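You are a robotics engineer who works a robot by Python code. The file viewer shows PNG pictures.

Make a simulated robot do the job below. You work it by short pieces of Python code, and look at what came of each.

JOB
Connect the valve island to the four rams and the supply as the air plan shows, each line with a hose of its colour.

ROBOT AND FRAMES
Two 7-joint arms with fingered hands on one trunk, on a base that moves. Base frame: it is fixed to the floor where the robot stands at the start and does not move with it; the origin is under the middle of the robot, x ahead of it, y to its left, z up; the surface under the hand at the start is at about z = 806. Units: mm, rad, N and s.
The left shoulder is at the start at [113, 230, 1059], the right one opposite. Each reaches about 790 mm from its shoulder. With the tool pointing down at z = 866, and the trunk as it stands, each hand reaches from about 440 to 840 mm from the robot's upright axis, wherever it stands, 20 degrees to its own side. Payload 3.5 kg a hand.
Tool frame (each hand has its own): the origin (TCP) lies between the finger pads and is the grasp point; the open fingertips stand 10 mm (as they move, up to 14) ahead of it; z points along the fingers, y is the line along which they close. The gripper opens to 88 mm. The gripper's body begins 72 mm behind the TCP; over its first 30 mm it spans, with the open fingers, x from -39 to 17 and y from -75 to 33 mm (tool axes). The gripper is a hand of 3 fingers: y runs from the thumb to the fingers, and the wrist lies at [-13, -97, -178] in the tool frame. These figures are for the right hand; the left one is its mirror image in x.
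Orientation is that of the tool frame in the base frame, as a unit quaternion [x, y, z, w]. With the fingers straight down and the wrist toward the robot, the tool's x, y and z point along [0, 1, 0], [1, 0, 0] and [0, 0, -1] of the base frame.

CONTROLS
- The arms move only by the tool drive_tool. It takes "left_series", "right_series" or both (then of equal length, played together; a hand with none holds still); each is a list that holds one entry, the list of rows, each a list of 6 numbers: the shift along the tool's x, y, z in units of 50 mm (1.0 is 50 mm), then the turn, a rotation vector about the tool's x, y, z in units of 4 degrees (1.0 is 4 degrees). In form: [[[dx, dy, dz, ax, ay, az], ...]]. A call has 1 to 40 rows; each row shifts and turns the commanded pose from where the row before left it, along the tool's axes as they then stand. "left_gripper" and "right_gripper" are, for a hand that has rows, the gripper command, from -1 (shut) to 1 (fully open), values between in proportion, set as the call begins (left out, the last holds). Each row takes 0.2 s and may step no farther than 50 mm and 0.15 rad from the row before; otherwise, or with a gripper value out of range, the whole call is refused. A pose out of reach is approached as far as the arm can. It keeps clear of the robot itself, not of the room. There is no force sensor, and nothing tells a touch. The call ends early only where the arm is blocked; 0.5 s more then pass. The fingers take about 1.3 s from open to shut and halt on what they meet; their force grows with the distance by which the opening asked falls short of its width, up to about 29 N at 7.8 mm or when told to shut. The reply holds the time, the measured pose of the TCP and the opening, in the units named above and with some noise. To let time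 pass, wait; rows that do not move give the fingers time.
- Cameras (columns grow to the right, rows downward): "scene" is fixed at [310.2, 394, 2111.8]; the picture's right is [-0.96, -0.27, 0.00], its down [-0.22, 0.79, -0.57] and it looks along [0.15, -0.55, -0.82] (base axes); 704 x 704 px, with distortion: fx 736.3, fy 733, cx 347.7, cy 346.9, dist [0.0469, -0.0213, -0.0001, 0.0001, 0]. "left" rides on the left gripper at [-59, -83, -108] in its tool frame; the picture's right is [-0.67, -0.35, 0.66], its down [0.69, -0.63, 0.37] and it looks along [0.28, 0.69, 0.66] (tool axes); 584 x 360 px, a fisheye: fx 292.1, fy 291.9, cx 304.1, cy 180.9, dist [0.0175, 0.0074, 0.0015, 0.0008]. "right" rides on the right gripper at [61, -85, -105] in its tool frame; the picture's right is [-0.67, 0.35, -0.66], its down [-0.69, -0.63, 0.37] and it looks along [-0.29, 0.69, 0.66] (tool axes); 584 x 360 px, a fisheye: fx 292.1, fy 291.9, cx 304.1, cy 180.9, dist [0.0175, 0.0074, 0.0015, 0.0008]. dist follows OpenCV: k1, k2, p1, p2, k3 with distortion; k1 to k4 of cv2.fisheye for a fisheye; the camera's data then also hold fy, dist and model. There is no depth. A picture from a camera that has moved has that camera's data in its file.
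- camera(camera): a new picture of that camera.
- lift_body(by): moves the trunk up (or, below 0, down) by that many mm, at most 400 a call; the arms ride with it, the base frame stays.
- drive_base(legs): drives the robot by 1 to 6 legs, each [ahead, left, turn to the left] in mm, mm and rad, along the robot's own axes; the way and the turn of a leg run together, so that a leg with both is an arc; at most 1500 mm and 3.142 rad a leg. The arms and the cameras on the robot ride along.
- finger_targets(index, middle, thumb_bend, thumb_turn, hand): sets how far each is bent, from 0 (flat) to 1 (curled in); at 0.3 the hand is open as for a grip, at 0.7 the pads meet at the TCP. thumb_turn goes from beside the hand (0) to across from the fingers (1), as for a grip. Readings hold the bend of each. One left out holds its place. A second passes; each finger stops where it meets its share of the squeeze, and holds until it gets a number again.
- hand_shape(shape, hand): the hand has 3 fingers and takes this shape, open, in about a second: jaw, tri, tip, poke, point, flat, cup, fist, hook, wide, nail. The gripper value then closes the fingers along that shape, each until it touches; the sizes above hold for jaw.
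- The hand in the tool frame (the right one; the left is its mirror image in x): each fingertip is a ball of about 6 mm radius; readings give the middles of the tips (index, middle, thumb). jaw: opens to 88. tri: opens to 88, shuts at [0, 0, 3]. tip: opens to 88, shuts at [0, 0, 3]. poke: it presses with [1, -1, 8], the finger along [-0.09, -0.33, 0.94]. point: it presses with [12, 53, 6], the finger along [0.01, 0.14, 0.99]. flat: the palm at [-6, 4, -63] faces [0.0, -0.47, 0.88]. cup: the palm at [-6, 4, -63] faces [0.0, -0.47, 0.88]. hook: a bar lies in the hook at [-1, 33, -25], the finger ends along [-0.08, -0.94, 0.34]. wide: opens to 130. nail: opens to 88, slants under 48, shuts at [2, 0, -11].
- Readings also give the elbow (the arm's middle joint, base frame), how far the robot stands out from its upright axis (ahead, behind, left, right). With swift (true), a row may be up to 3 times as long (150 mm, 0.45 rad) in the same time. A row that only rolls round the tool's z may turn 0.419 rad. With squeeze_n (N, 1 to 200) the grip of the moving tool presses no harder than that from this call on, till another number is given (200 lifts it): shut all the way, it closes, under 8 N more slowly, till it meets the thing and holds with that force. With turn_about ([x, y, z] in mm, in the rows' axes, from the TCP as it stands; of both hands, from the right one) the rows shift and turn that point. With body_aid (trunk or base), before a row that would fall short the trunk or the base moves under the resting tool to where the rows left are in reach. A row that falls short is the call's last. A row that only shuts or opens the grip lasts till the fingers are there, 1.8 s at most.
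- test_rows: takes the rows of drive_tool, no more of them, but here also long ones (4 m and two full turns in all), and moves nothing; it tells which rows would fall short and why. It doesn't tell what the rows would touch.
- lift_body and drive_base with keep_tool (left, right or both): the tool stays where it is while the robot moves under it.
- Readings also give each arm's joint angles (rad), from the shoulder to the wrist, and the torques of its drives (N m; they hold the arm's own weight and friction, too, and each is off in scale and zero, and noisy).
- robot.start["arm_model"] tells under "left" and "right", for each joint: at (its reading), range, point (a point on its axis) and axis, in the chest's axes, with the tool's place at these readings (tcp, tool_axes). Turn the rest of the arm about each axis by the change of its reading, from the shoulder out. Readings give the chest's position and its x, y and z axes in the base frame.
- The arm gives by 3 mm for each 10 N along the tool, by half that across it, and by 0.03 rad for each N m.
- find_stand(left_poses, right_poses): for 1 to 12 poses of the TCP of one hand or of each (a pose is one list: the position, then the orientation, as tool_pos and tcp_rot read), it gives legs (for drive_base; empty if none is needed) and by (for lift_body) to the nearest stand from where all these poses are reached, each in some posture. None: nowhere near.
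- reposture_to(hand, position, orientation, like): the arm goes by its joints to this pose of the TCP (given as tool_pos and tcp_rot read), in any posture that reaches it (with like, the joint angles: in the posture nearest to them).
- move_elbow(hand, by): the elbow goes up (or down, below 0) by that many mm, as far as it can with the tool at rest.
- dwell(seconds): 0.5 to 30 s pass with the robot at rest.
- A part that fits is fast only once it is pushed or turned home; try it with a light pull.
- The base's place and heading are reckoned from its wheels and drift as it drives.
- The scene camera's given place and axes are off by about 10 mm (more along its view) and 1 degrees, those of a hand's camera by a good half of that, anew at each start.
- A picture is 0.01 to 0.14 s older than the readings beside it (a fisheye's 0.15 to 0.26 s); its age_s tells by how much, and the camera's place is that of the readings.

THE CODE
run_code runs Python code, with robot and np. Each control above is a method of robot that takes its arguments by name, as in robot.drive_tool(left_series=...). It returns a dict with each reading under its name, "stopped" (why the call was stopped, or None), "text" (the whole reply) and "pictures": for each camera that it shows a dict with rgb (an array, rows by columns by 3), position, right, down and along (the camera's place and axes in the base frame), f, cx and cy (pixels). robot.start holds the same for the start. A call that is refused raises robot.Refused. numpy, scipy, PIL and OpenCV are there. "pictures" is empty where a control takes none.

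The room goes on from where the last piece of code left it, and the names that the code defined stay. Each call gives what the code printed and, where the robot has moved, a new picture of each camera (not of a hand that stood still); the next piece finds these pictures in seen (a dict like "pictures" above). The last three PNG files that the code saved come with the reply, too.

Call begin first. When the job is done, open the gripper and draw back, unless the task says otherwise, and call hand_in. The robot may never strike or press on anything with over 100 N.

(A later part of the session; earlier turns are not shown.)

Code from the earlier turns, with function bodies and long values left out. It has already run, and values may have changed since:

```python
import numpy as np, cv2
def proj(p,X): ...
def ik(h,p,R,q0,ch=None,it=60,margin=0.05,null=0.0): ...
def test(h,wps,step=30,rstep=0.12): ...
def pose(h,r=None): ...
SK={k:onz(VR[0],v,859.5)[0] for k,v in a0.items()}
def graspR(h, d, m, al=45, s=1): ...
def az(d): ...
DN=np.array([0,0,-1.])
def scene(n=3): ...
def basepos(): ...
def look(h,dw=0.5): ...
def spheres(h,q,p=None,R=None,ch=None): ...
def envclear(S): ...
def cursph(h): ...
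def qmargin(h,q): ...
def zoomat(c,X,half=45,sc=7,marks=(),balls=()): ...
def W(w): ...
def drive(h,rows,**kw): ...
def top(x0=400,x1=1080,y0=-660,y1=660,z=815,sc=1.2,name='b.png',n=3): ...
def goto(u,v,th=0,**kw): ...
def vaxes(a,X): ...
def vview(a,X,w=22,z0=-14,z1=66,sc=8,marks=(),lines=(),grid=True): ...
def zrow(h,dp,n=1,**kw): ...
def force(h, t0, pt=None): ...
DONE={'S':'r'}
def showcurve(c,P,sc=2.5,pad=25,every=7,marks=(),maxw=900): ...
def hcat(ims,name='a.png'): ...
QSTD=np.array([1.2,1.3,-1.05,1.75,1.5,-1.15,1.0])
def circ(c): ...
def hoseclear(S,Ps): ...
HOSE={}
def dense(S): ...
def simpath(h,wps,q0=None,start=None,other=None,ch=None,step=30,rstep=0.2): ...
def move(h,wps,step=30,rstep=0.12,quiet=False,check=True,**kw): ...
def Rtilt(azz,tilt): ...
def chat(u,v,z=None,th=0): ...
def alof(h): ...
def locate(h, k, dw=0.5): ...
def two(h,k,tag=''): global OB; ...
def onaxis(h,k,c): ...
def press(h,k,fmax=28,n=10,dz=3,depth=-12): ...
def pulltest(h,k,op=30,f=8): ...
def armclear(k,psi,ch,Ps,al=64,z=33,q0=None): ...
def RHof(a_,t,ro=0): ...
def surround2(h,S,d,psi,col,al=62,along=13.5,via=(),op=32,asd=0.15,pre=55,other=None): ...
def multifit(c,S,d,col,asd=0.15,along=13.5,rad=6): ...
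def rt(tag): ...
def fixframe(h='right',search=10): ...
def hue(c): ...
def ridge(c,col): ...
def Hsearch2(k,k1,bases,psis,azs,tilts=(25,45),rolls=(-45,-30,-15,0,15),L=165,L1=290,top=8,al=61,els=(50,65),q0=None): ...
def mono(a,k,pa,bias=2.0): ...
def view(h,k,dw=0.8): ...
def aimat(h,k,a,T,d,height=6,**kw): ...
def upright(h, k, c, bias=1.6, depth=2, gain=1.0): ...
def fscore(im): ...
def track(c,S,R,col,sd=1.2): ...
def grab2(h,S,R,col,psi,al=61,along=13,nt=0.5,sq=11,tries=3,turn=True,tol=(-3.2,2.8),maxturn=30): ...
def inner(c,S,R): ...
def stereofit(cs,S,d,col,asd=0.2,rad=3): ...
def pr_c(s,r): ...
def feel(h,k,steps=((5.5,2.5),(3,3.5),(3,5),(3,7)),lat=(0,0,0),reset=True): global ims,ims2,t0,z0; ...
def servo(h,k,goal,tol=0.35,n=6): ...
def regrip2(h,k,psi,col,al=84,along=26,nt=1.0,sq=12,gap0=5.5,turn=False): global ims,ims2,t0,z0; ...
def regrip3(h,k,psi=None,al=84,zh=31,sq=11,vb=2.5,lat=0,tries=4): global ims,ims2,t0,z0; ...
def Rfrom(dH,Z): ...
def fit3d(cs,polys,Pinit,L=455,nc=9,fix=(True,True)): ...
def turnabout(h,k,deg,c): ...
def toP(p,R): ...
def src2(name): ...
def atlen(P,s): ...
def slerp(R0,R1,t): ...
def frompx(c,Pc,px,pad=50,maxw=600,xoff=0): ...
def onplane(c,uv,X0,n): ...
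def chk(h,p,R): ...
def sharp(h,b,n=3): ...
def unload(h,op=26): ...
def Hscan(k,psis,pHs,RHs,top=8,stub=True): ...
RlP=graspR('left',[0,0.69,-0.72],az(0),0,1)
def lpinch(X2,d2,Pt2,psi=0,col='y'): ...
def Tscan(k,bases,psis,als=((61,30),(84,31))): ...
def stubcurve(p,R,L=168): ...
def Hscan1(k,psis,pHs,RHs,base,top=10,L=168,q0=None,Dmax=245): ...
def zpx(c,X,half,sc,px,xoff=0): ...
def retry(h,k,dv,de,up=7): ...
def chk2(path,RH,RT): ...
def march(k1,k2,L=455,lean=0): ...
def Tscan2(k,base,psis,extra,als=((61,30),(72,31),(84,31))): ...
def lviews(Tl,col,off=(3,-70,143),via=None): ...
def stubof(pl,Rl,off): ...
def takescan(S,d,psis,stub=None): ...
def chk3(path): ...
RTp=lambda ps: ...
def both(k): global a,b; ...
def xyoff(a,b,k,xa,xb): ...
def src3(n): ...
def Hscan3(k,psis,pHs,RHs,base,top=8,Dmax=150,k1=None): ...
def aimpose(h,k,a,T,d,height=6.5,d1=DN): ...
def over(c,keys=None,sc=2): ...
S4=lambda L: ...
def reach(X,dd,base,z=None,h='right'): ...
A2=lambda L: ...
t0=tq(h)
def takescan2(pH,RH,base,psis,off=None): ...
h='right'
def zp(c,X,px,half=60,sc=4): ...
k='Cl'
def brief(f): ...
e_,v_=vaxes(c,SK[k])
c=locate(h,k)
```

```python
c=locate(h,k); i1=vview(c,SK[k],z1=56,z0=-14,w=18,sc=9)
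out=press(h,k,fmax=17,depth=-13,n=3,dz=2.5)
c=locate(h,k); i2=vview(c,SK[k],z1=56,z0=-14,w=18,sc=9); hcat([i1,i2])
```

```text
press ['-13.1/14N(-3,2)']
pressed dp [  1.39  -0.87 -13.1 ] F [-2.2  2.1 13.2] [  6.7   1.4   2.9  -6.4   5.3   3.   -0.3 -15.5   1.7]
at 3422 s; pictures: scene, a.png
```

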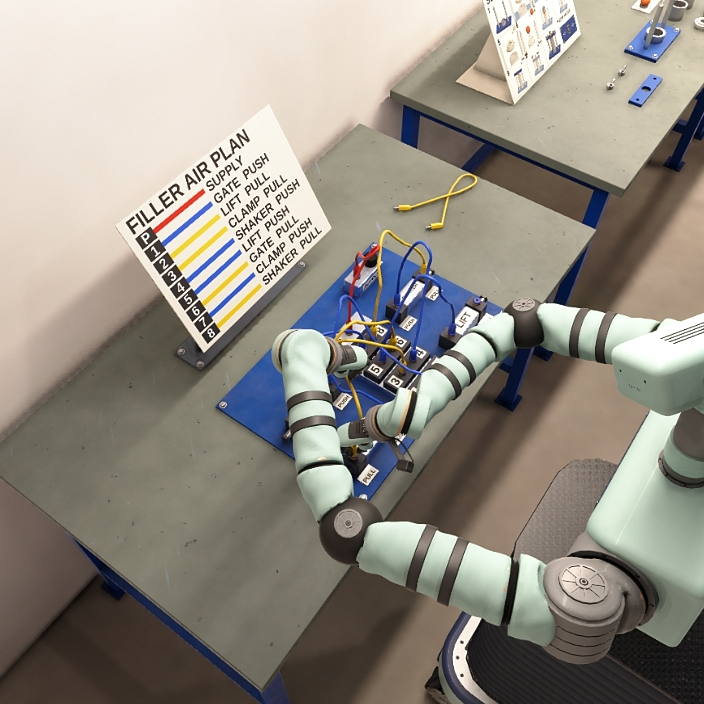

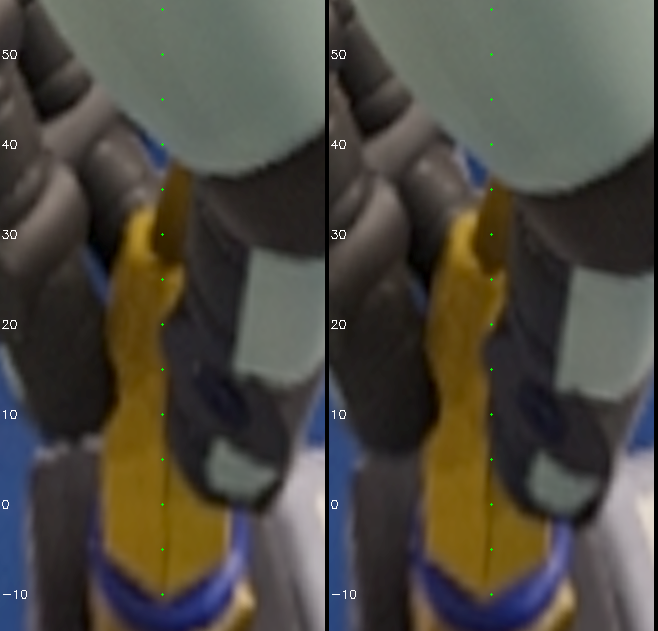

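```python
ims=[];ims2=[]
out=pulltest(h,k,op=24,f=6)
c=locate(h,k); hcat([vview(c,SK[k],z1=56,z0=-14,w=18,sc=9)])
```

```text
pull ['0.3N', '1.0/-7.2N']
pull dp [ 1.74 -0.96 -9.6 ] F [-1.5  2.2 -7. ] [  8.1   2.8   2.9  -7.    6.2   4.3  -0.8 -14.    2.6]
open dp [ 2.81 -1.84 -9.9 ] F [ 0.4  0.1 -0.2] [  8.4  18.3   4.1  -7.4  18.8   3.6   0.4 -19.    1.9]
at 3429 s; pictures: scene, right, a.png
```

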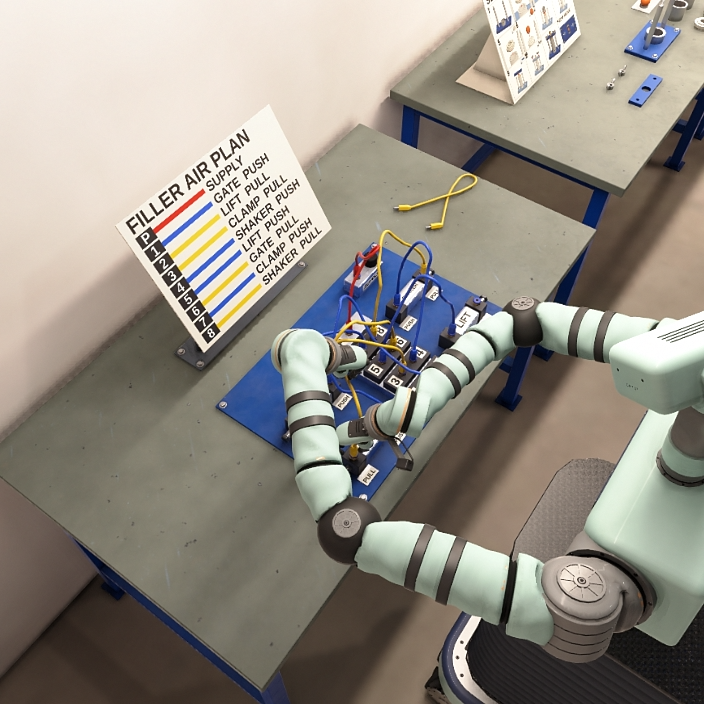

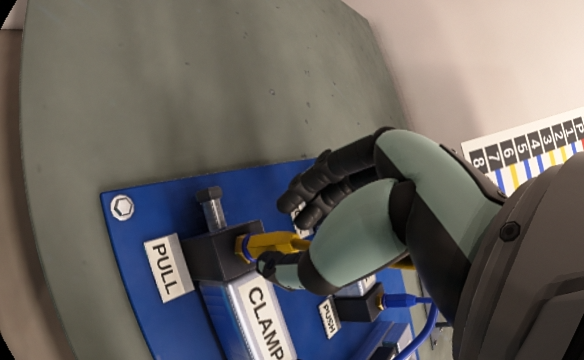

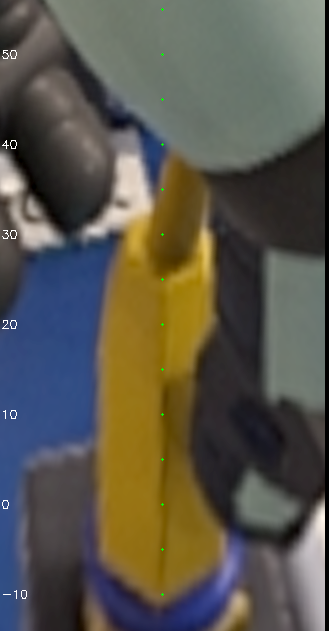

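```python
psi=-58; p,R=pose(h)
R1=graspR(h,DN,az(psi),68,1); R2=graspR(h,DN,az(psi),50,1)
move(h,[(p-az(psi)*14+[0,0,10],R1),(SK[k]-az(psi)*48+[0,0,48],R2)],step=8)
c=locate(h,k); hcat([vview(sharp(h,c,2),SK[k],z1=40,z0=-16,w=13,sc=11),vview(c,SK['Cs'],z1=40,z0=-16,w=13,sc=11)])
```

```text
right at [502.79 266.34 906.8 ] err [ 0.08  0.24 -0.35] rot 0.6 w 24.5 margin 0.37
at 3432 s; pictures: scene, right, a.png
```

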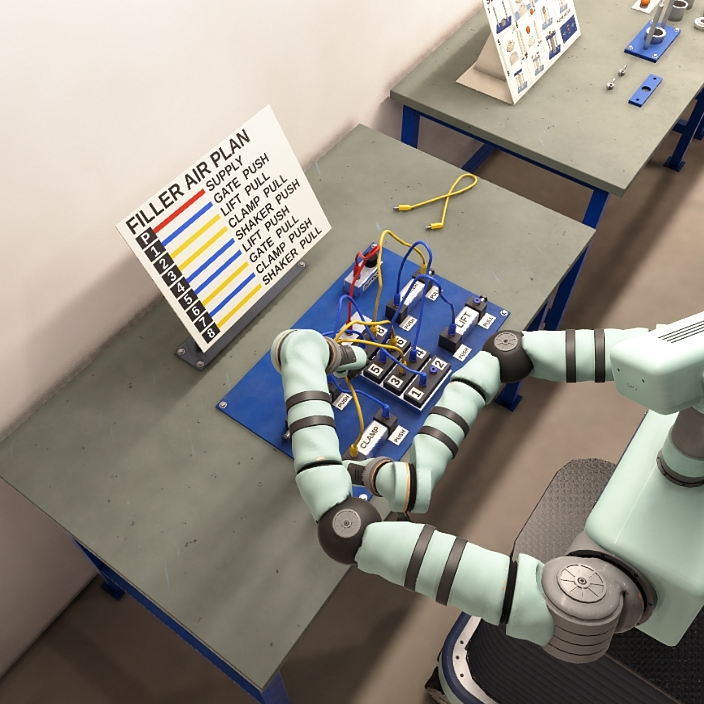

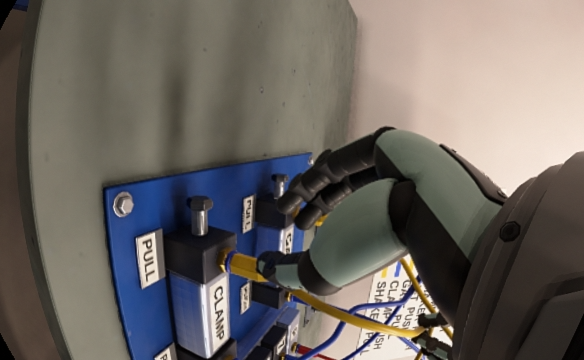

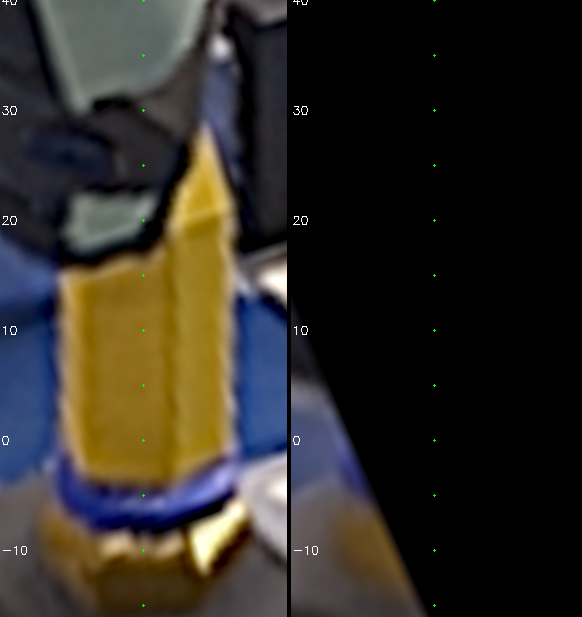

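```python
DONE['Cl']='y'
p,R=pose(h)
move(h,[(np.array([465,275,935.]),R),(np.array([430,230,975.]),RTp(-55)),(np.array([425,140,990.]),RTp(-50))],step=14)
pl,Rl=pose('left'); pr,Rr=pose('right')
RH2=RHof(122,25,0); p2=np.array([562,155,1034.])
chk3([(pl,Rl,pr,Rr),(p2,RH2,pr,Rr),(p2-RH2[:,2]*50,RH2,pr,Rr),(p2-RH2[:,2]*110,RH2,pr,Rr)])
print(RH2)
```

```text
right at [424.79 139.15 990.7 ] err [-0.21 -0.85  0.7 ] rot 0.4 w 24.5 margin 0.32
[ 588.18  164.13 1008.4 ] [425. 139. 991.] e 0 0 m 0.62 0.32 other 97 (27, '6') (123, '7') D 165 stub 91
[ 562.  155. 1034.] [425. 139. 991.] e 0 0 m 0.33 0.32 other 69 (34, '6') (123, '7') D 141 stub 72
[ 550.8   172.92 1079.32] [425. 139. 991.] e 0 0 m 0.19 0.32 other 73 (62, '6') (123, '7') D 150 stub 59
[ 537.37  194.42 1133.69] [425. 139. 991.] e 0 0 m 0.05 0.32 other 98 (112, '6') (123, '7') D 179 stub 59
[[ 0.48 -0.85  0.22]
 [-0.77 -0.53 -0.36]
 [ 0.42  0.   -0.91]]
at 3436 s; pictures: scene, right
```

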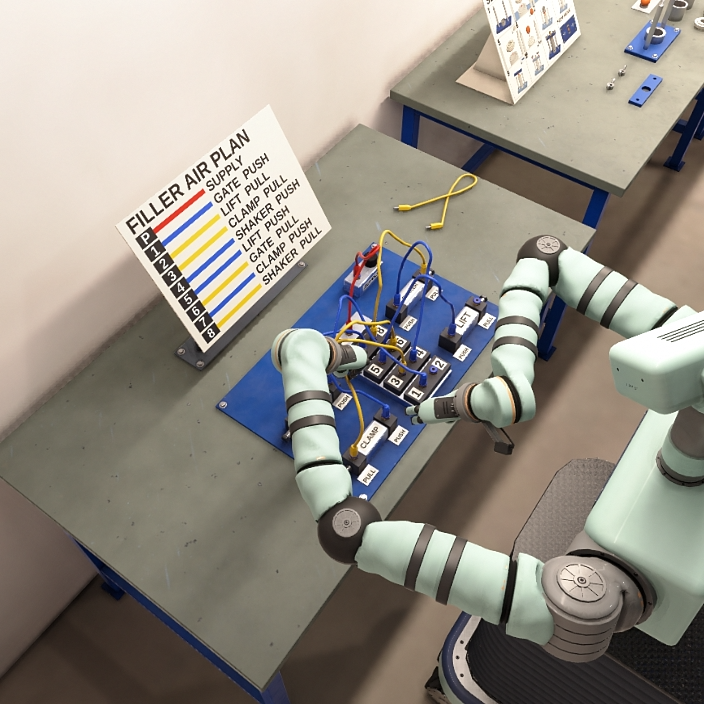

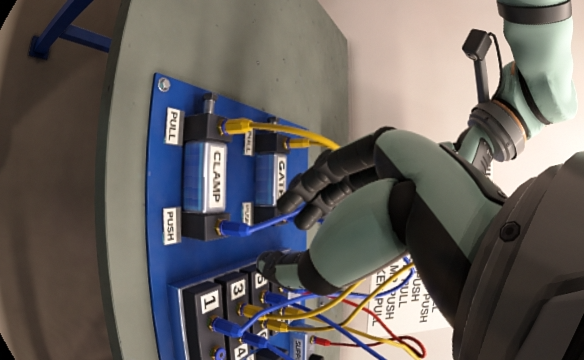

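```python
RH2=RHof(135,24,0); p2=np.array([564,155,1034.])
move('left',[(p2,RH2)],step=8)
drive('left',[[0]*6]*3,grip=W(32),squeeze_n=200); b=look('left',0.8)
move('left',[(p2-RH2[:,2]*45,RH2)],step=8); b2=look('left',0.8)
hcat([b['rgb'],b2['rgb']])
```

```text
left at [ 563.28  154.48 1035.3 ] err [-0.72 -0.52  1.3 ] rot 0.4 w 0.0 margin 0.30
left at [ 552.74  169.13 1074.2 ] err [ 1.68  1.19 -0.91] rot 0.4 w 31.6 margin 0.22
at 3442 s; pictures: scene, left, a.png
```

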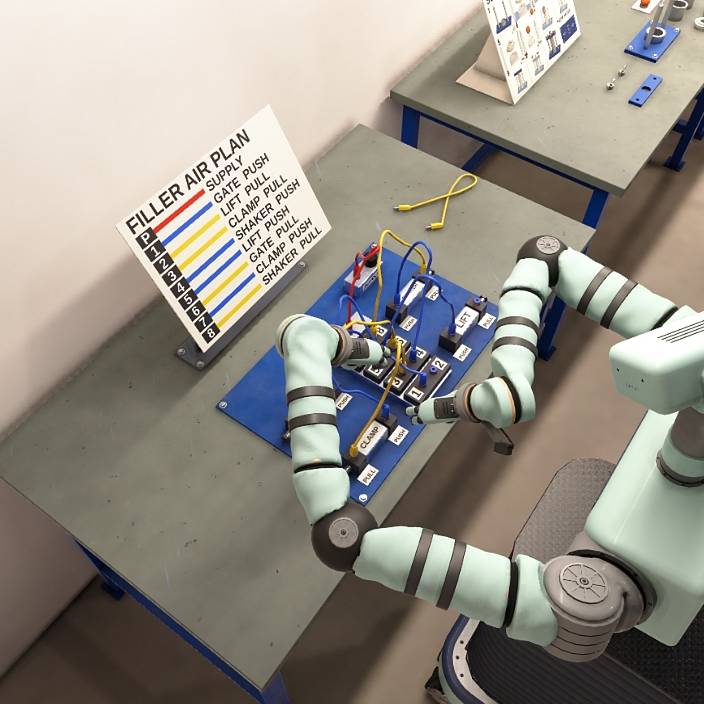

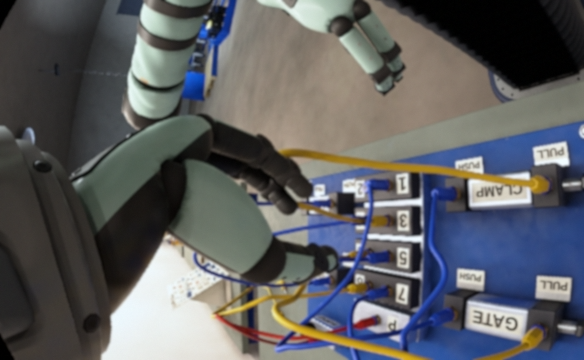

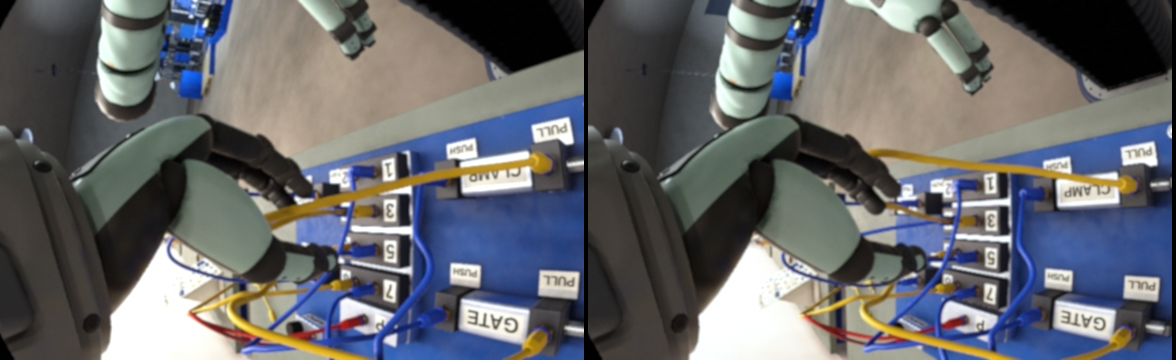

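```python
wps=[(np.array([560,205,1125.]),RHof(145,22,0)),(np.array([560,300,1170.]),RHof(165,15,0))]
print(simpath('left',wps),test('left',wps)[:80])
move('left',wps,step=16)
b1=look('left',0.8)
wr=[(np.array([405,60,1040.]),graspR('right',DN,az(-30),45,1))]
print(simpath('right',wr),test('right',wr)[:80])
print(RlP)
```

```text
{'err': 0.0, 'margin': 0.25, 'env': 237.41, 'other': 87.44, 'hose': 76.01, 'q': array([ 1.55,  0.94, -0.67,  1.27,  2.61, -1.99, -0.47])} every row is in reach
left fingertips at the last pose, as now bent (base frame)
left at [ 559.88  298.78 1170.8 ] err [-0.12 -1.22  0.8 ] rot 0.6 w 31.6 margin 0.10
{'err': 24.45, 'margin': 0.03, 'env': 151.59, 'other': 185.31, 'hose': 132.47, 'q': array([ 0.99,  0.4 , -0.65,  2.48,  1.57, -2.83,  1.17])} right hand would fall short: row 4 (row 4: joint 4 at its end (1 is at the shoul
[[-0.    0.    1.  ]
 [-0.69 -0.72  0.  ]
 [ 0.72 -0.69  0.  ]]
at 3446 s; pictures: scene, left
```

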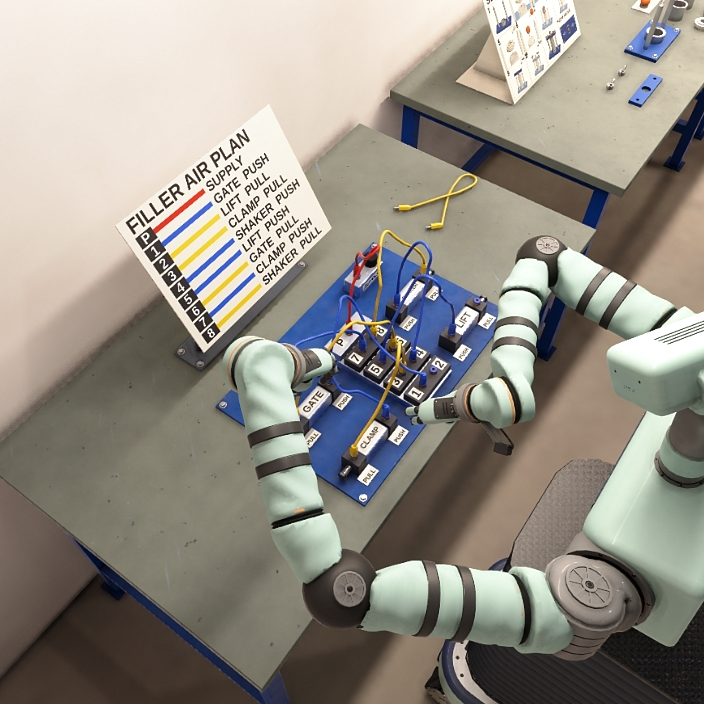

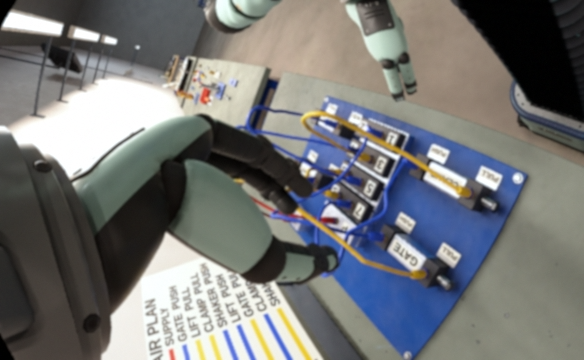

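```python
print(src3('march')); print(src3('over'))
HOSE['3']=march('3','Cl')
s=scene(2); a1=look('right',0.5)
hcat([over(b1,['3','6','1','7','5'],sc=2)],'a.png')
hcat([showcurve(s,HOSE['3'],sc=4),showcurve(a1,HOSE['3'],sc=2)],'b.png')
print(HOSE['3'][::4].round(0))
```

```text
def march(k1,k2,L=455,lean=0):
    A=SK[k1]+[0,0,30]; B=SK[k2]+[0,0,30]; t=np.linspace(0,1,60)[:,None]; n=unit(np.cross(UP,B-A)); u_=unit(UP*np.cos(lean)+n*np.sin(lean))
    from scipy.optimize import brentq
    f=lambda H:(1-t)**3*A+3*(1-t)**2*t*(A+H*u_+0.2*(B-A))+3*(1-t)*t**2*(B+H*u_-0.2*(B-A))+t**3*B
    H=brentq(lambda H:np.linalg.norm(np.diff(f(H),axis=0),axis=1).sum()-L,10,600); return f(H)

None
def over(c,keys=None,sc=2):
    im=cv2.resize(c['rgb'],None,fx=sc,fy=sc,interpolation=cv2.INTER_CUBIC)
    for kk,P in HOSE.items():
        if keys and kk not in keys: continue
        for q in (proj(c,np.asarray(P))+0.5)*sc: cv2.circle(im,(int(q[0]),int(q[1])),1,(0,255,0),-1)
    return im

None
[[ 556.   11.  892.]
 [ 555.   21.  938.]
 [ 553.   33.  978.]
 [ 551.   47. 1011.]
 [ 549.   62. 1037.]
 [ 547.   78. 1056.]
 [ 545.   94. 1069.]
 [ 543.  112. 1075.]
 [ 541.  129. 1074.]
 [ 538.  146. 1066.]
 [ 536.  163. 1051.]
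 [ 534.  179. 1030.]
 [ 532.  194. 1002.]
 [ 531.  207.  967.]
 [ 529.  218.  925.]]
at 3446 s; pictures: scene, a.png, b.png
```

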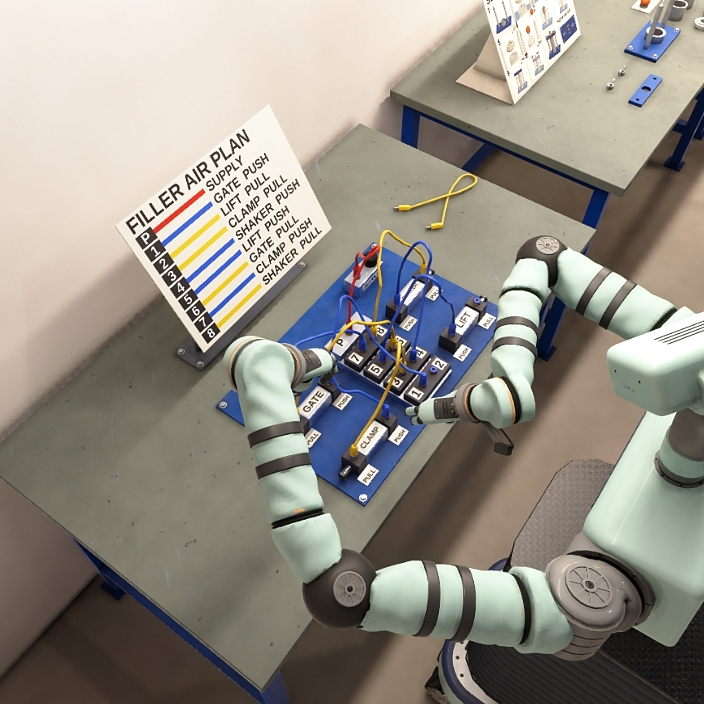

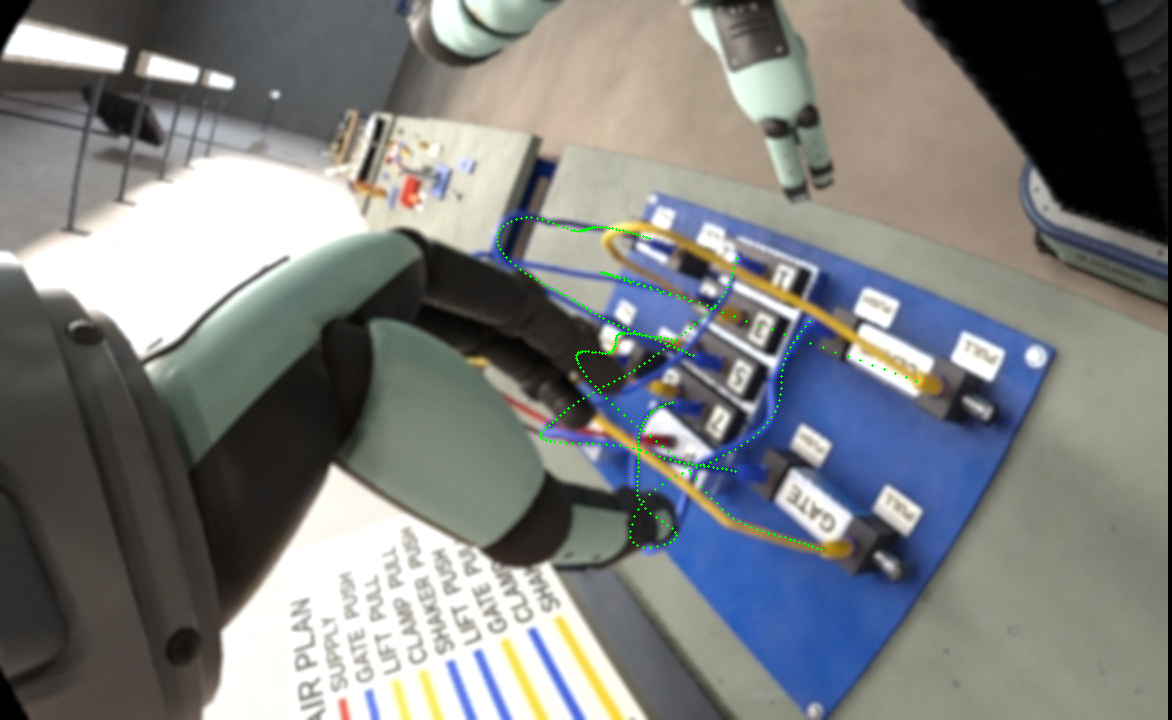

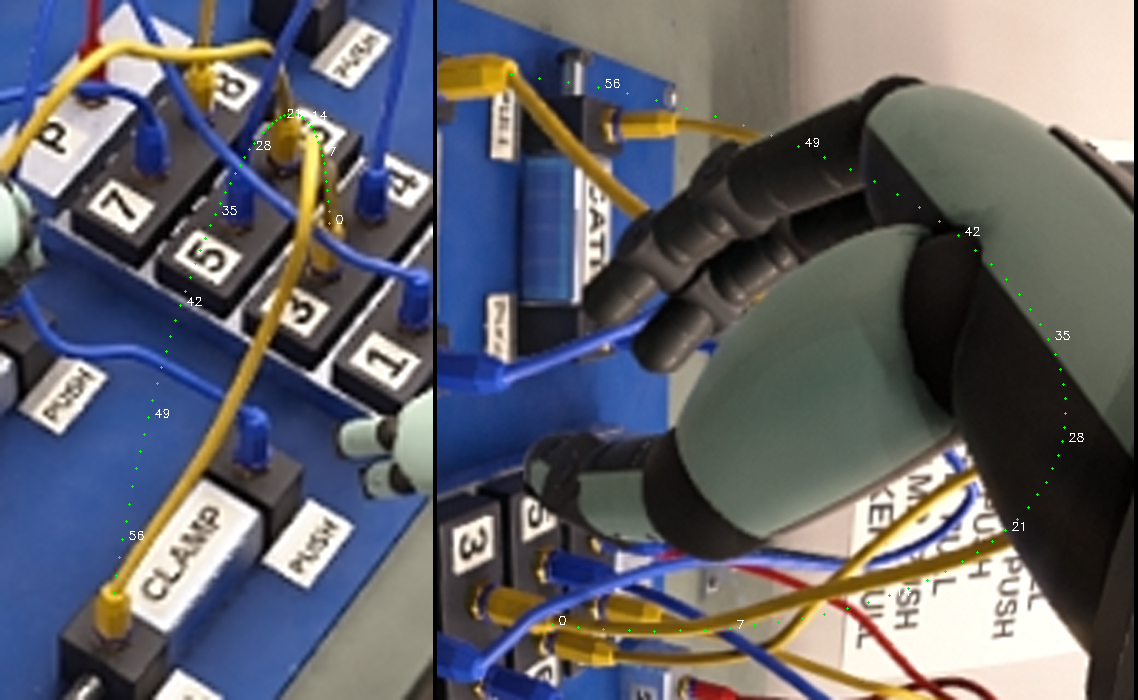

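```python
pl_=A2([(715,308),(670,285),(625,262),(607,240),(620,226),(660,232),(720,258),(790,297),(860,343),(925,381)])
ps_=np.array([(401,365),(399,350),(398,341),(396,350),(392,368),(385,392),(374,417),(362,435),(354,448)],float)
out=fit3d([b1,s],[pl_,ps_],march('3','Cl',lean=0.15))
P3=out if isinstance(out,np.ndarray) else out[0]
print(P3[::max(1,len(P3)//14)].round(0))
HOSE['3']=P3
hcat([showcurve(s,P3,sc=4),showcurve(b1,P3,sc=3),showcurve(a1,P3,sc=1.5)],'b.png')
```

```text
fit3d rms px 1.2 length 465
[[ 556.   11.  892.]
 [ 548.   32.  914.]
 [ 545.   48.  940.]
 [ 544.   58.  970.]
 [ 542.   69.  999.]
 [ 539.   74. 1030.]
 [ 532.   81. 1060.]
 [ 518.  102. 1077.]
 [ 509.  129. 1072.]
 [ 507.  149. 1048.]
 [ 509.  155. 1017.]
 [ 512.  160.  987.]
 [ 515.  171.  957.]
 [ 520.  186.  930.]
 [ 524.  206.  907.]]
at 3446 s; pictures: b.png
```

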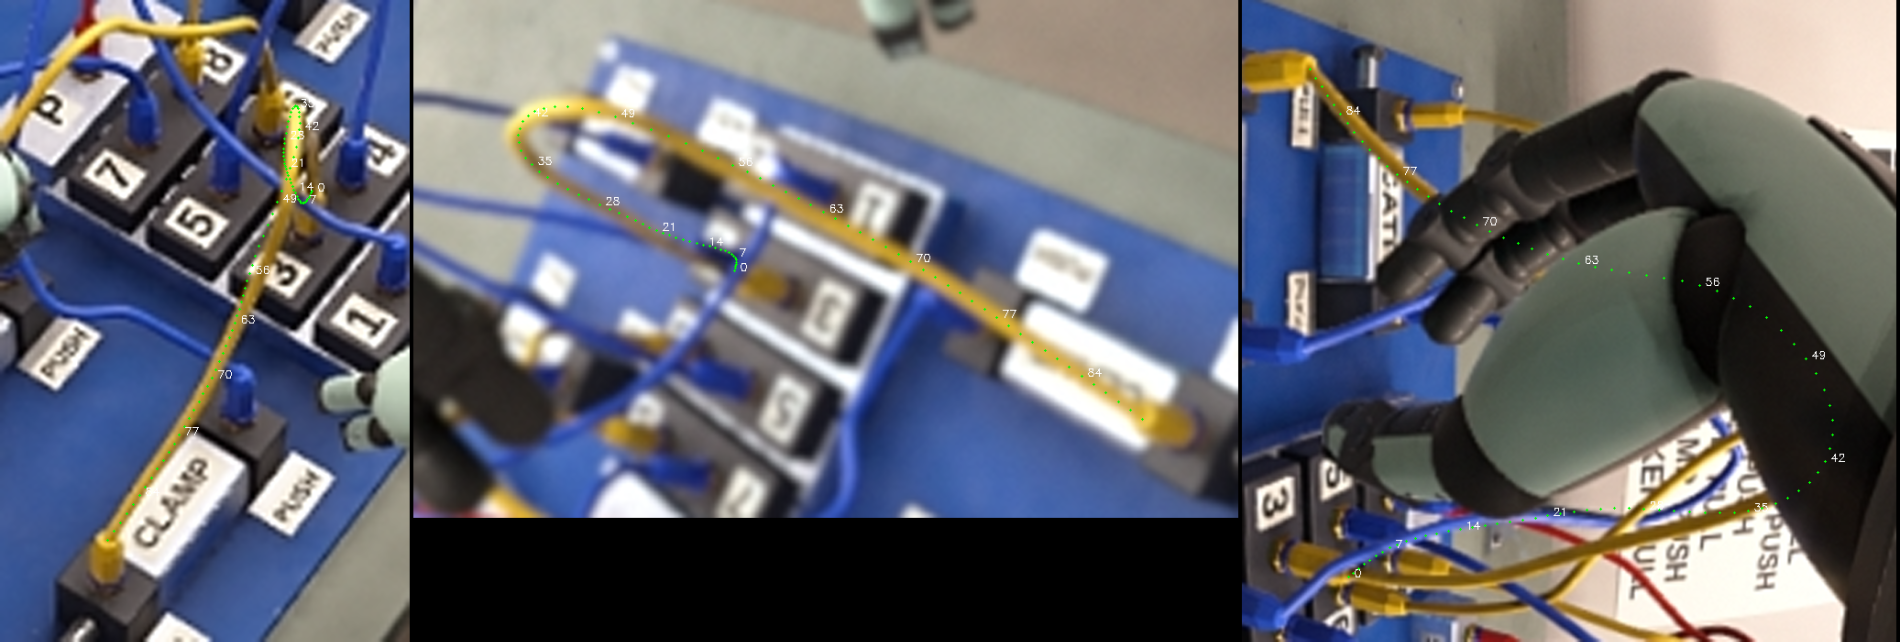

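```python
p0=proj(a1,P3[0])[0]
pa_=p0+(np.array([(1352,575),(1420,582),(1500,572),(1620,543),(1760,505)])-[1352,577])/1.5
out=fit3d([b1,s,a1],[pl_,ps_,pa_],P3)
P3b=out if isinstance(out,np.ndarray) else out[0]
print(P3b[::max(1,len(P3b)//14)].round(0))
hcat([showcurve(s,P3b,sc=4),showcurve(b1,P3b,sc=3),showcurve(a1,P3b,sc=1.5)],'b.png')
```

```text
fit3d rms px 2.1 length 563
[[ 556.   11.  892.]
 [ 551.   20.  928.]
 [ 547.   30.  965.]
 [ 543.   44. 1000.]
 [ 536.   62. 1033.]
 [ 527.   78. 1065.]
 [ 515.   88. 1100.]
 [ 504.  103. 1135.]
 [ 503.  124. 1134.]
 [ 509.  142. 1098.]
 [ 507.  149. 1060.]
 [ 508.  159. 1023.]
 [ 512.  175.  987.]
 [ 517.  191.  951.]
 [ 522.  209.  917.]]
at 3446 s; pictures: b.png
```

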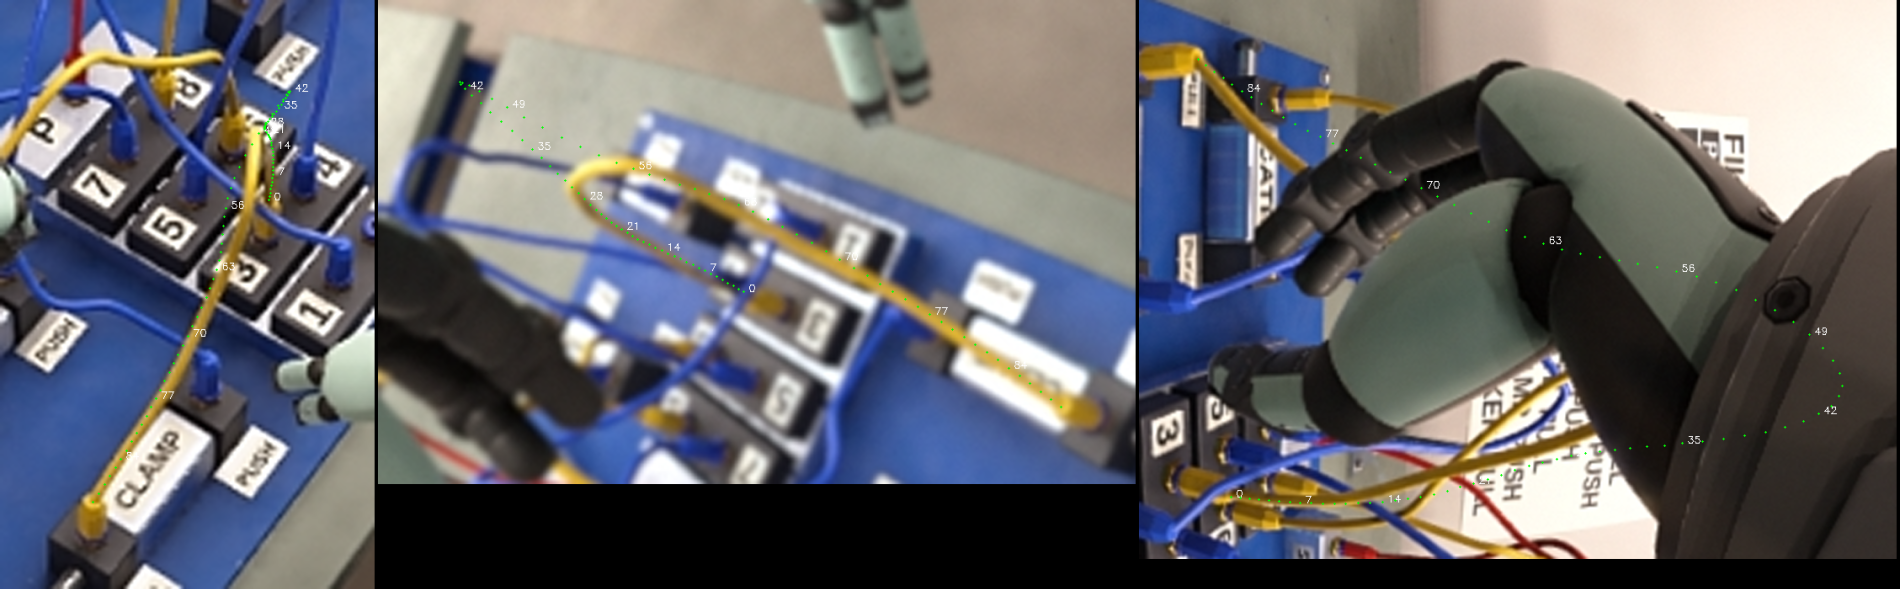

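```python
HOSE['3']=np.r_[P3b[:24],P3[33:]]
print(HOSE['3'][20:28].round(0))
out=top(x0=300,x1=1200,y0=-1300,y1=-200,z=805,sc=1.0)
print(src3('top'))
```

```text
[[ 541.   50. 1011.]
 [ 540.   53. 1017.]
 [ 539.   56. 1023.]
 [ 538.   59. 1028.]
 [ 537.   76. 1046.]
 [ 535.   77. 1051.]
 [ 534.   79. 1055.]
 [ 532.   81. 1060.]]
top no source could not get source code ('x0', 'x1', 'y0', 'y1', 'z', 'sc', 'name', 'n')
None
at 3446 s; pictures: b.png
```

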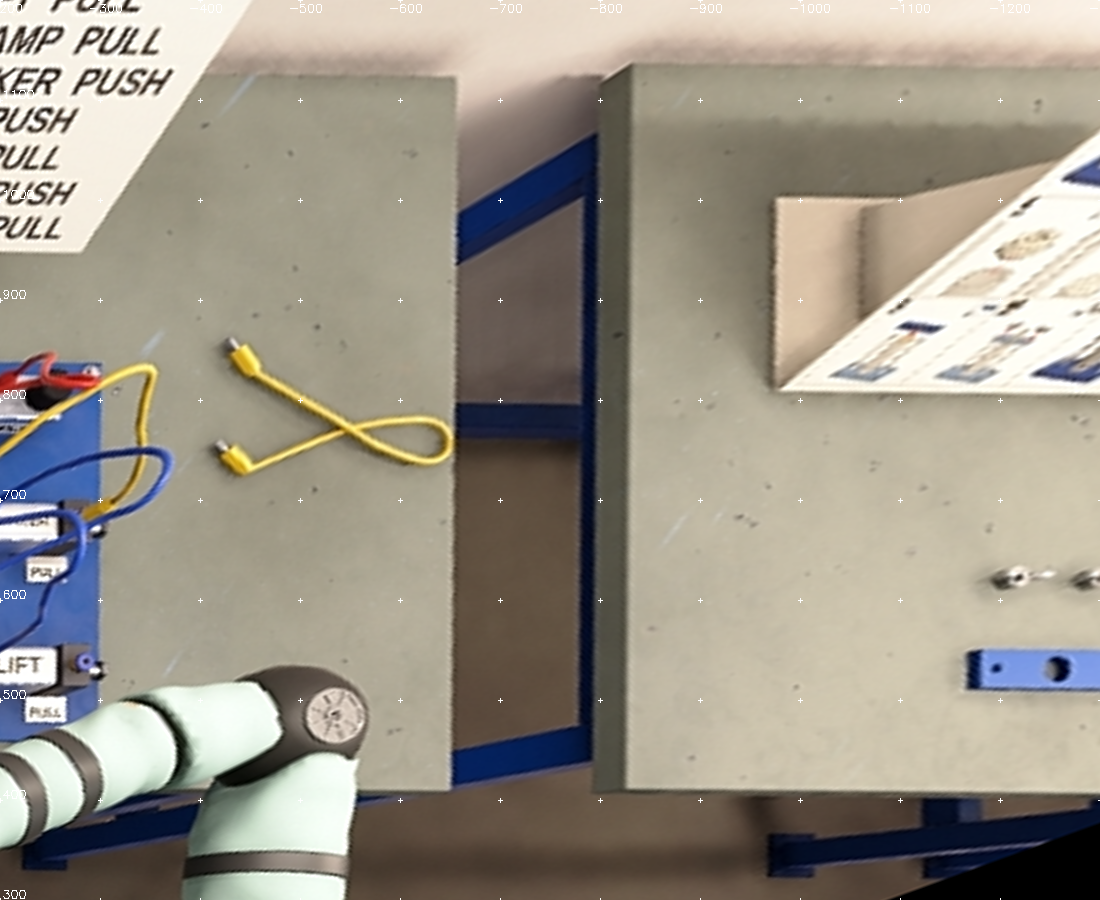

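```python
bp=basepos()[0]
wps=[(np.array([550,370,1200.]),slerp(pose('left')[1],RlP,0.5)),(np.r_[bp+[520,290],1210],RlP)]
print(simpath('left',wps),test('left',wps)[:80])
print(Rtilt(95,42))
XA=np.array([840,-445,808.]); 
for dirn in (40,):
  Rg=graspR('right',az(dirn),DN,0,1); print(Rg)
  for base in [(110,-250),(110,-330),(110,-400),(110,-480),(110,-560),(60,-400),(60,-480)]:
    for z in (1155,1060):
      ch=chat(*base,z=z); q,e,er=ik('right',XA,Rg,QSTD,ch,it=80,null=0.2); S_=spheres('right',q,XA,Rg,ch)
      print(base,z,'e %.1f %.3f m %.2f hose %.0f'%(e,er,qmargin('right',q),hoseclear(dense(S_),list(HOSE.values()))),q.round(2))
```

```text
{'err': 0.0, 'margin': 0.25, 'env': 321.4, 'other': 184.26, 'hose': 182.59, 'q': array([ 0.78,  1.73, -0.22,  2.16,  1.75, -0.82, -1.56])} every row is in reach
left fingertips at the last pose, as now bent (base frame)
[[-0.06  1.   -0.06]
 [ 0.74  0.09  0.67]
 [ 0.67 -0.   -0.74]]
[[ 0.77  0.64  0.  ]
 [ 0.64 -0.77  0.  ]
 [ 0.    0.   -1.  ]]
(110, -250) 1155 e 30.0 0.049 m 0.45 hose 129 [ 1.38  0.31 -1.2   0.48  1.06 -1.4   1.93]
(110, -250) 1060 e 7.2 0.013 m 0.05 hose 129 [ 1.59  0.17 -1.1   0.09  1.14 -1.38  1.66]
(110, -330) 1155 e 41.0 0.075 m 0.05 hose 129 [ 1.49  0.01 -1.2   0.08  1.03 -1.28  1.85]
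(110, -330) 1060 e 23.9 0.051 m 0.05 hose 129 [ 1.63  0.04 -1.06  0.08  1.05 -1.45  1.8 ]
(110, -400) 1155 e 60.4 0.116 m 0.05 hose 129 [ 1.52 -0.08 -1.21  0.08  1.01 -1.34  1.96]
(110, -400) 1060 e 43.8 0.096 m 0.05 hose 129 [ 1.67 -0.05 -1.08  0.08  1.05 -1.5   1.91]
(110, -480) 1155 e 88.8 0.174 m 0.05 hose 129 [ 1.56 -0.18 -1.23  0.08  0.99 -1.38  2.07]
(110, -480) 1060 e 72.8 0.161 m 0.05 hose 129 [ 1.71 -0.15 -1.11  0.08  1.04 -1.53  2.02]
(110, -560) 1155 e 122.6 0.244 m 0.05 hose 129 [ 1.6  -0.27 -1.25  0.08  0.98 -1.41  2.16]
(110, -560) 1060 e 107.2 0.238 m 0.05 hose 129 [ 1.75 -0.24 -1.13  0.08  1.03 -1.54  2.12]
(60, -400) 1155 e 101.4 0.162 m 0.51 hose 129 [ 1.46  0.16 -1.28  0.55  1.05 -1.48  2.15]
(60, -400) 1060 e 82.6 0.142 m 0.54 hose 129 [ 1.57  0.2  -1.22  0.57  1.19 -1.61  2.11]
(60, -480) 1155 e 124.0 0.229 m 0.05 hose 129 [ 1.57 -0.15 -1.28  0.08  0.99 -1.32  2.03]
(60, -480) 1060 e 108.3 0.226 m 0.05 hose 129 [ 1.71 -0.11 -1.17  0.08  1.03 -1.45  1.98]
at 3446 s; pictures: scene
```

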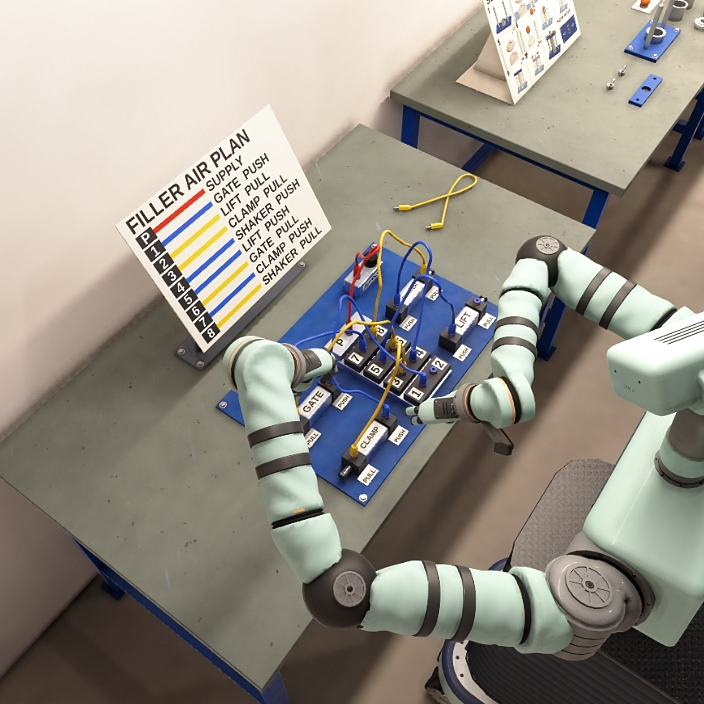

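```python
move('left',wps,step=20)
for nm,X in (('A',XA),('B',np.array([740,-433,808.]))):
 for dirn in (40,50,60,70):
  Rg=graspR('right',az(dirn),DN,0,1); s_=''
  for base in [(120,-100),(120,-180),(120,-250),(120,-330)]:
    for z in (1155,1080):
      ch=chat(*base,z=z); q,e,er=ik('right',X,Rg,QSTD,ch,it=80,null=0.2); S_=spheres('right',q,X,Rg,ch)
      s_+=' | %d,%d: e%.0f m%.2f h%.0f'%(base[1],z,e,qmargin('right',q),hoseclear(dense(S_),list(HOSE.values())))
  print(nm,dirn,s_)
```

```text
left at [ 524.72  424.28 1211.4 ] err [-2.97  1.3   1.4 ] rot 0.2 w 31.6 margin 0.32
A 40  | -100,1155: e18 m0.43 h126 | -100,1080: e0 m0.36 h125 | -180,1155: e16 m0.40 h129 | -180,1080: e0 m0.38 h129 | -250,1155: e20 m0.09 h129 | -250,1080: e4 m0.16 h129 | -330,1155: e36 m0.05 h129 | -330,1080: e21 m0.05 h129
A 50  | -100,1155: e6 m0.22 h133 | -100,1080: e0 m0.56 h136 | -180,1155: e3 m0.16 h136 | -180,1080: e0 m0.60 h136 | -250,1155: e10 m0.31 h136 | -250,1080: e0 m0.48 h136 | -330,1155: e30 m0.50 h136 | -330,1080: e13 m0.05 h135
A 60  | -100,1155: e0 m0.16 h140 | -100,1080: e0 m0.65 h140 | -180,1155: e0 m0.39 h140 | -180,1080: e0 m0.71 h140 | -250,1155: e1 m0.16 h140 | -250,1080: e0 m0.64 h140 | -330,1155: e21 m0.45 h140 | -330,1080: e0 m0.31 h140
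A 70  | -100,1155: e0 m0.33 h135 | -100,1080: e0 m0.68 h135 | -180,1155: e0 m0.50 h135 | -180,1080: e0 m0.77 h135 | -250,1155: e0 m0.44 h135 | -250,1080: e0 m0.73 h135 | -330,1155: e8 m0.26 h135 | -330,1080: e0 m0.53 h135
B 40  | -100,1155: e0 m0.94 h81 | -100,1080: e0 m0.86 h81 | -180,1155: e0 m0.79 h81 | -180,1080: e0 m0.67 h81 | -250,1155: e0 m0.70 h81 | -250,1080: e0 m0.54 h81 | -330,1155: e0 m0.63 h81 | -330,1080: e0 m0.46 h81
B 50  | -100,1155: e0 m1.12 h75 | -100,1080: e0 m1.06 h75 | -180,1155: e0 m0.97 h75 | -180,1080: e0 m0.87 h75 | -250,1155: e0 m0.87 h75 | -250,1080: e0 m0.74 h75 | -330,1155: e0 m0.74 h75 | -330,1080: e0 m0.64 h75
B 60  | -100,1155: e0 m1.17 h74 | -100,1080: e0 m1.04 h74 | -180,1155: e0 m1.15 h74 | -180,1080: e0 m1.02 h74 | -250,1155: e0 m1.01 h74 | -250,1080: e0 m0.95 h74 | -330,1155: e0 m0.81 h74 | -330,1080: e0 m0.84 h74
B 70  | -100,1155: e0 m1.16 h80 | -100,1080: e0 m1.03 h80 | -180,1155: e0 m1.12 h80 | -180,1080: e0 m0.99 h80 | -250,1155: e0 m1.07 h80 | -250,1080: e0 m1.02 h80 | -330,1155: e0 m0.87 h80 | -330,1080: e0 m0.98 h80
at 3449 s; pictures: scene, left
```

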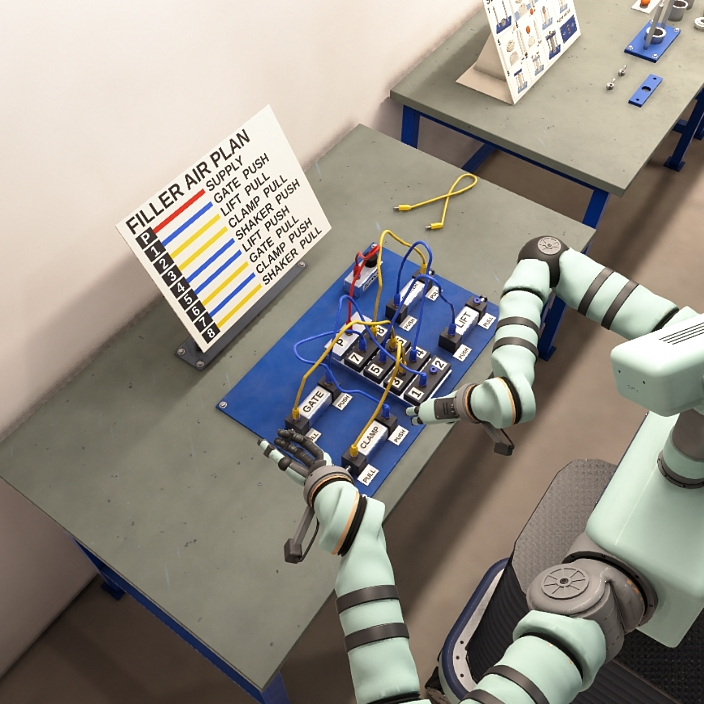

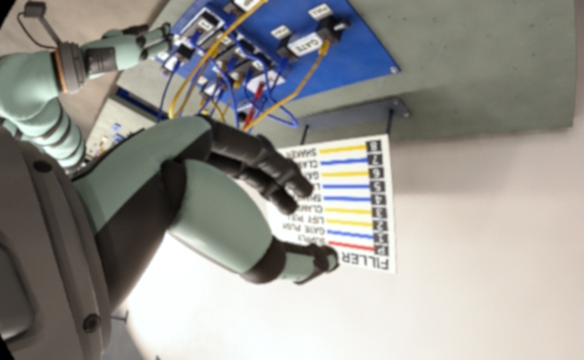

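```python
def basechk(path):
    bp=basepos()[0]
    for b_ in path:
        dl=np.r_[np.array(b_)-bp,0,0]; out=[]
        for hh in ('left','right'):
            S_=cursph(hh)+dl; out.append((min([(round(hoseclear(dense(S_),[v])),kk) for kk,v in HOSE.items()]),round(envclear(S_).min())))
        print(b_,out)
basechk([(-25,v) for v in (133,50,0,-50,-100,-150,-200,-260,-330,-400)])
```

```text
(-25, 133) [((272, '3'), 338), ((79, '3'), 151)]
(-25, 50) [((203, '3'), 319), ((98, '3'), 137)]
(-25, 0) [((165, '3'), 317), ((110, '3'), 135)]
(-25, -50) [((134, '3'), 317), ((123, '5'), 135)]
(-25, -100) [((111, '3'), 317), ((109, '5'), 136)]
(-25, -150) [((102, '3'), 317), ((107, '5'), 147)]
(-25, -200) [((110, '3'), 314), ((117, '5'), 151)]
(-25, -260) [((136, '3'), 314), ((148, '5'), 151)]
(-25, -330) [((118, '5'), 314), ((199, '5'), 152)]
(-25, -400) [((130, '5'), 317), ((258, '5'), 176)]
at 3449 s; pictures: none, as the robot has not moved
```

```python
goto(-25,133); goto(-25,-380)
print(pose('right'),pose('left')[0])
Rv=graspR('right',az(75),DN,0,1)
wr=[(np.array([470,-450,1000.]),slerp(pose('right')[1],Rv,0.5)),(np.array([590,-470,930.]),Rv)]
print(simpath('right',wr),test('right',wr)[:80])
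```

```text
base (array([-21.7 , 132.01]), np.float64(-0.026889586693678212)) None
base (array([ -26.56, -378.85]), np.float64(-0.3133684842590901)) None
(array([ 385.04, -373.96,  991.  ]), array([[-0.56,  0.77,  0.31],
       [ 0.67,  0.64, -0.38],
       [-0.49, -0.  , -0.87]])) [ 489.5   -90.68 1209.  ]
{'err': 0.0, 'margin': 0.35, 'env': 136.0, 'other': 240.45, 'hose': 217.85, 'q': array([ 1.49,  0.66, -1.29,  1.44,  1.33, -1.62,  1.91])} every row is in reach
right fingertips at the last pose, as now bent (base frame
at 3454 s; pictures: scene, right, left
```

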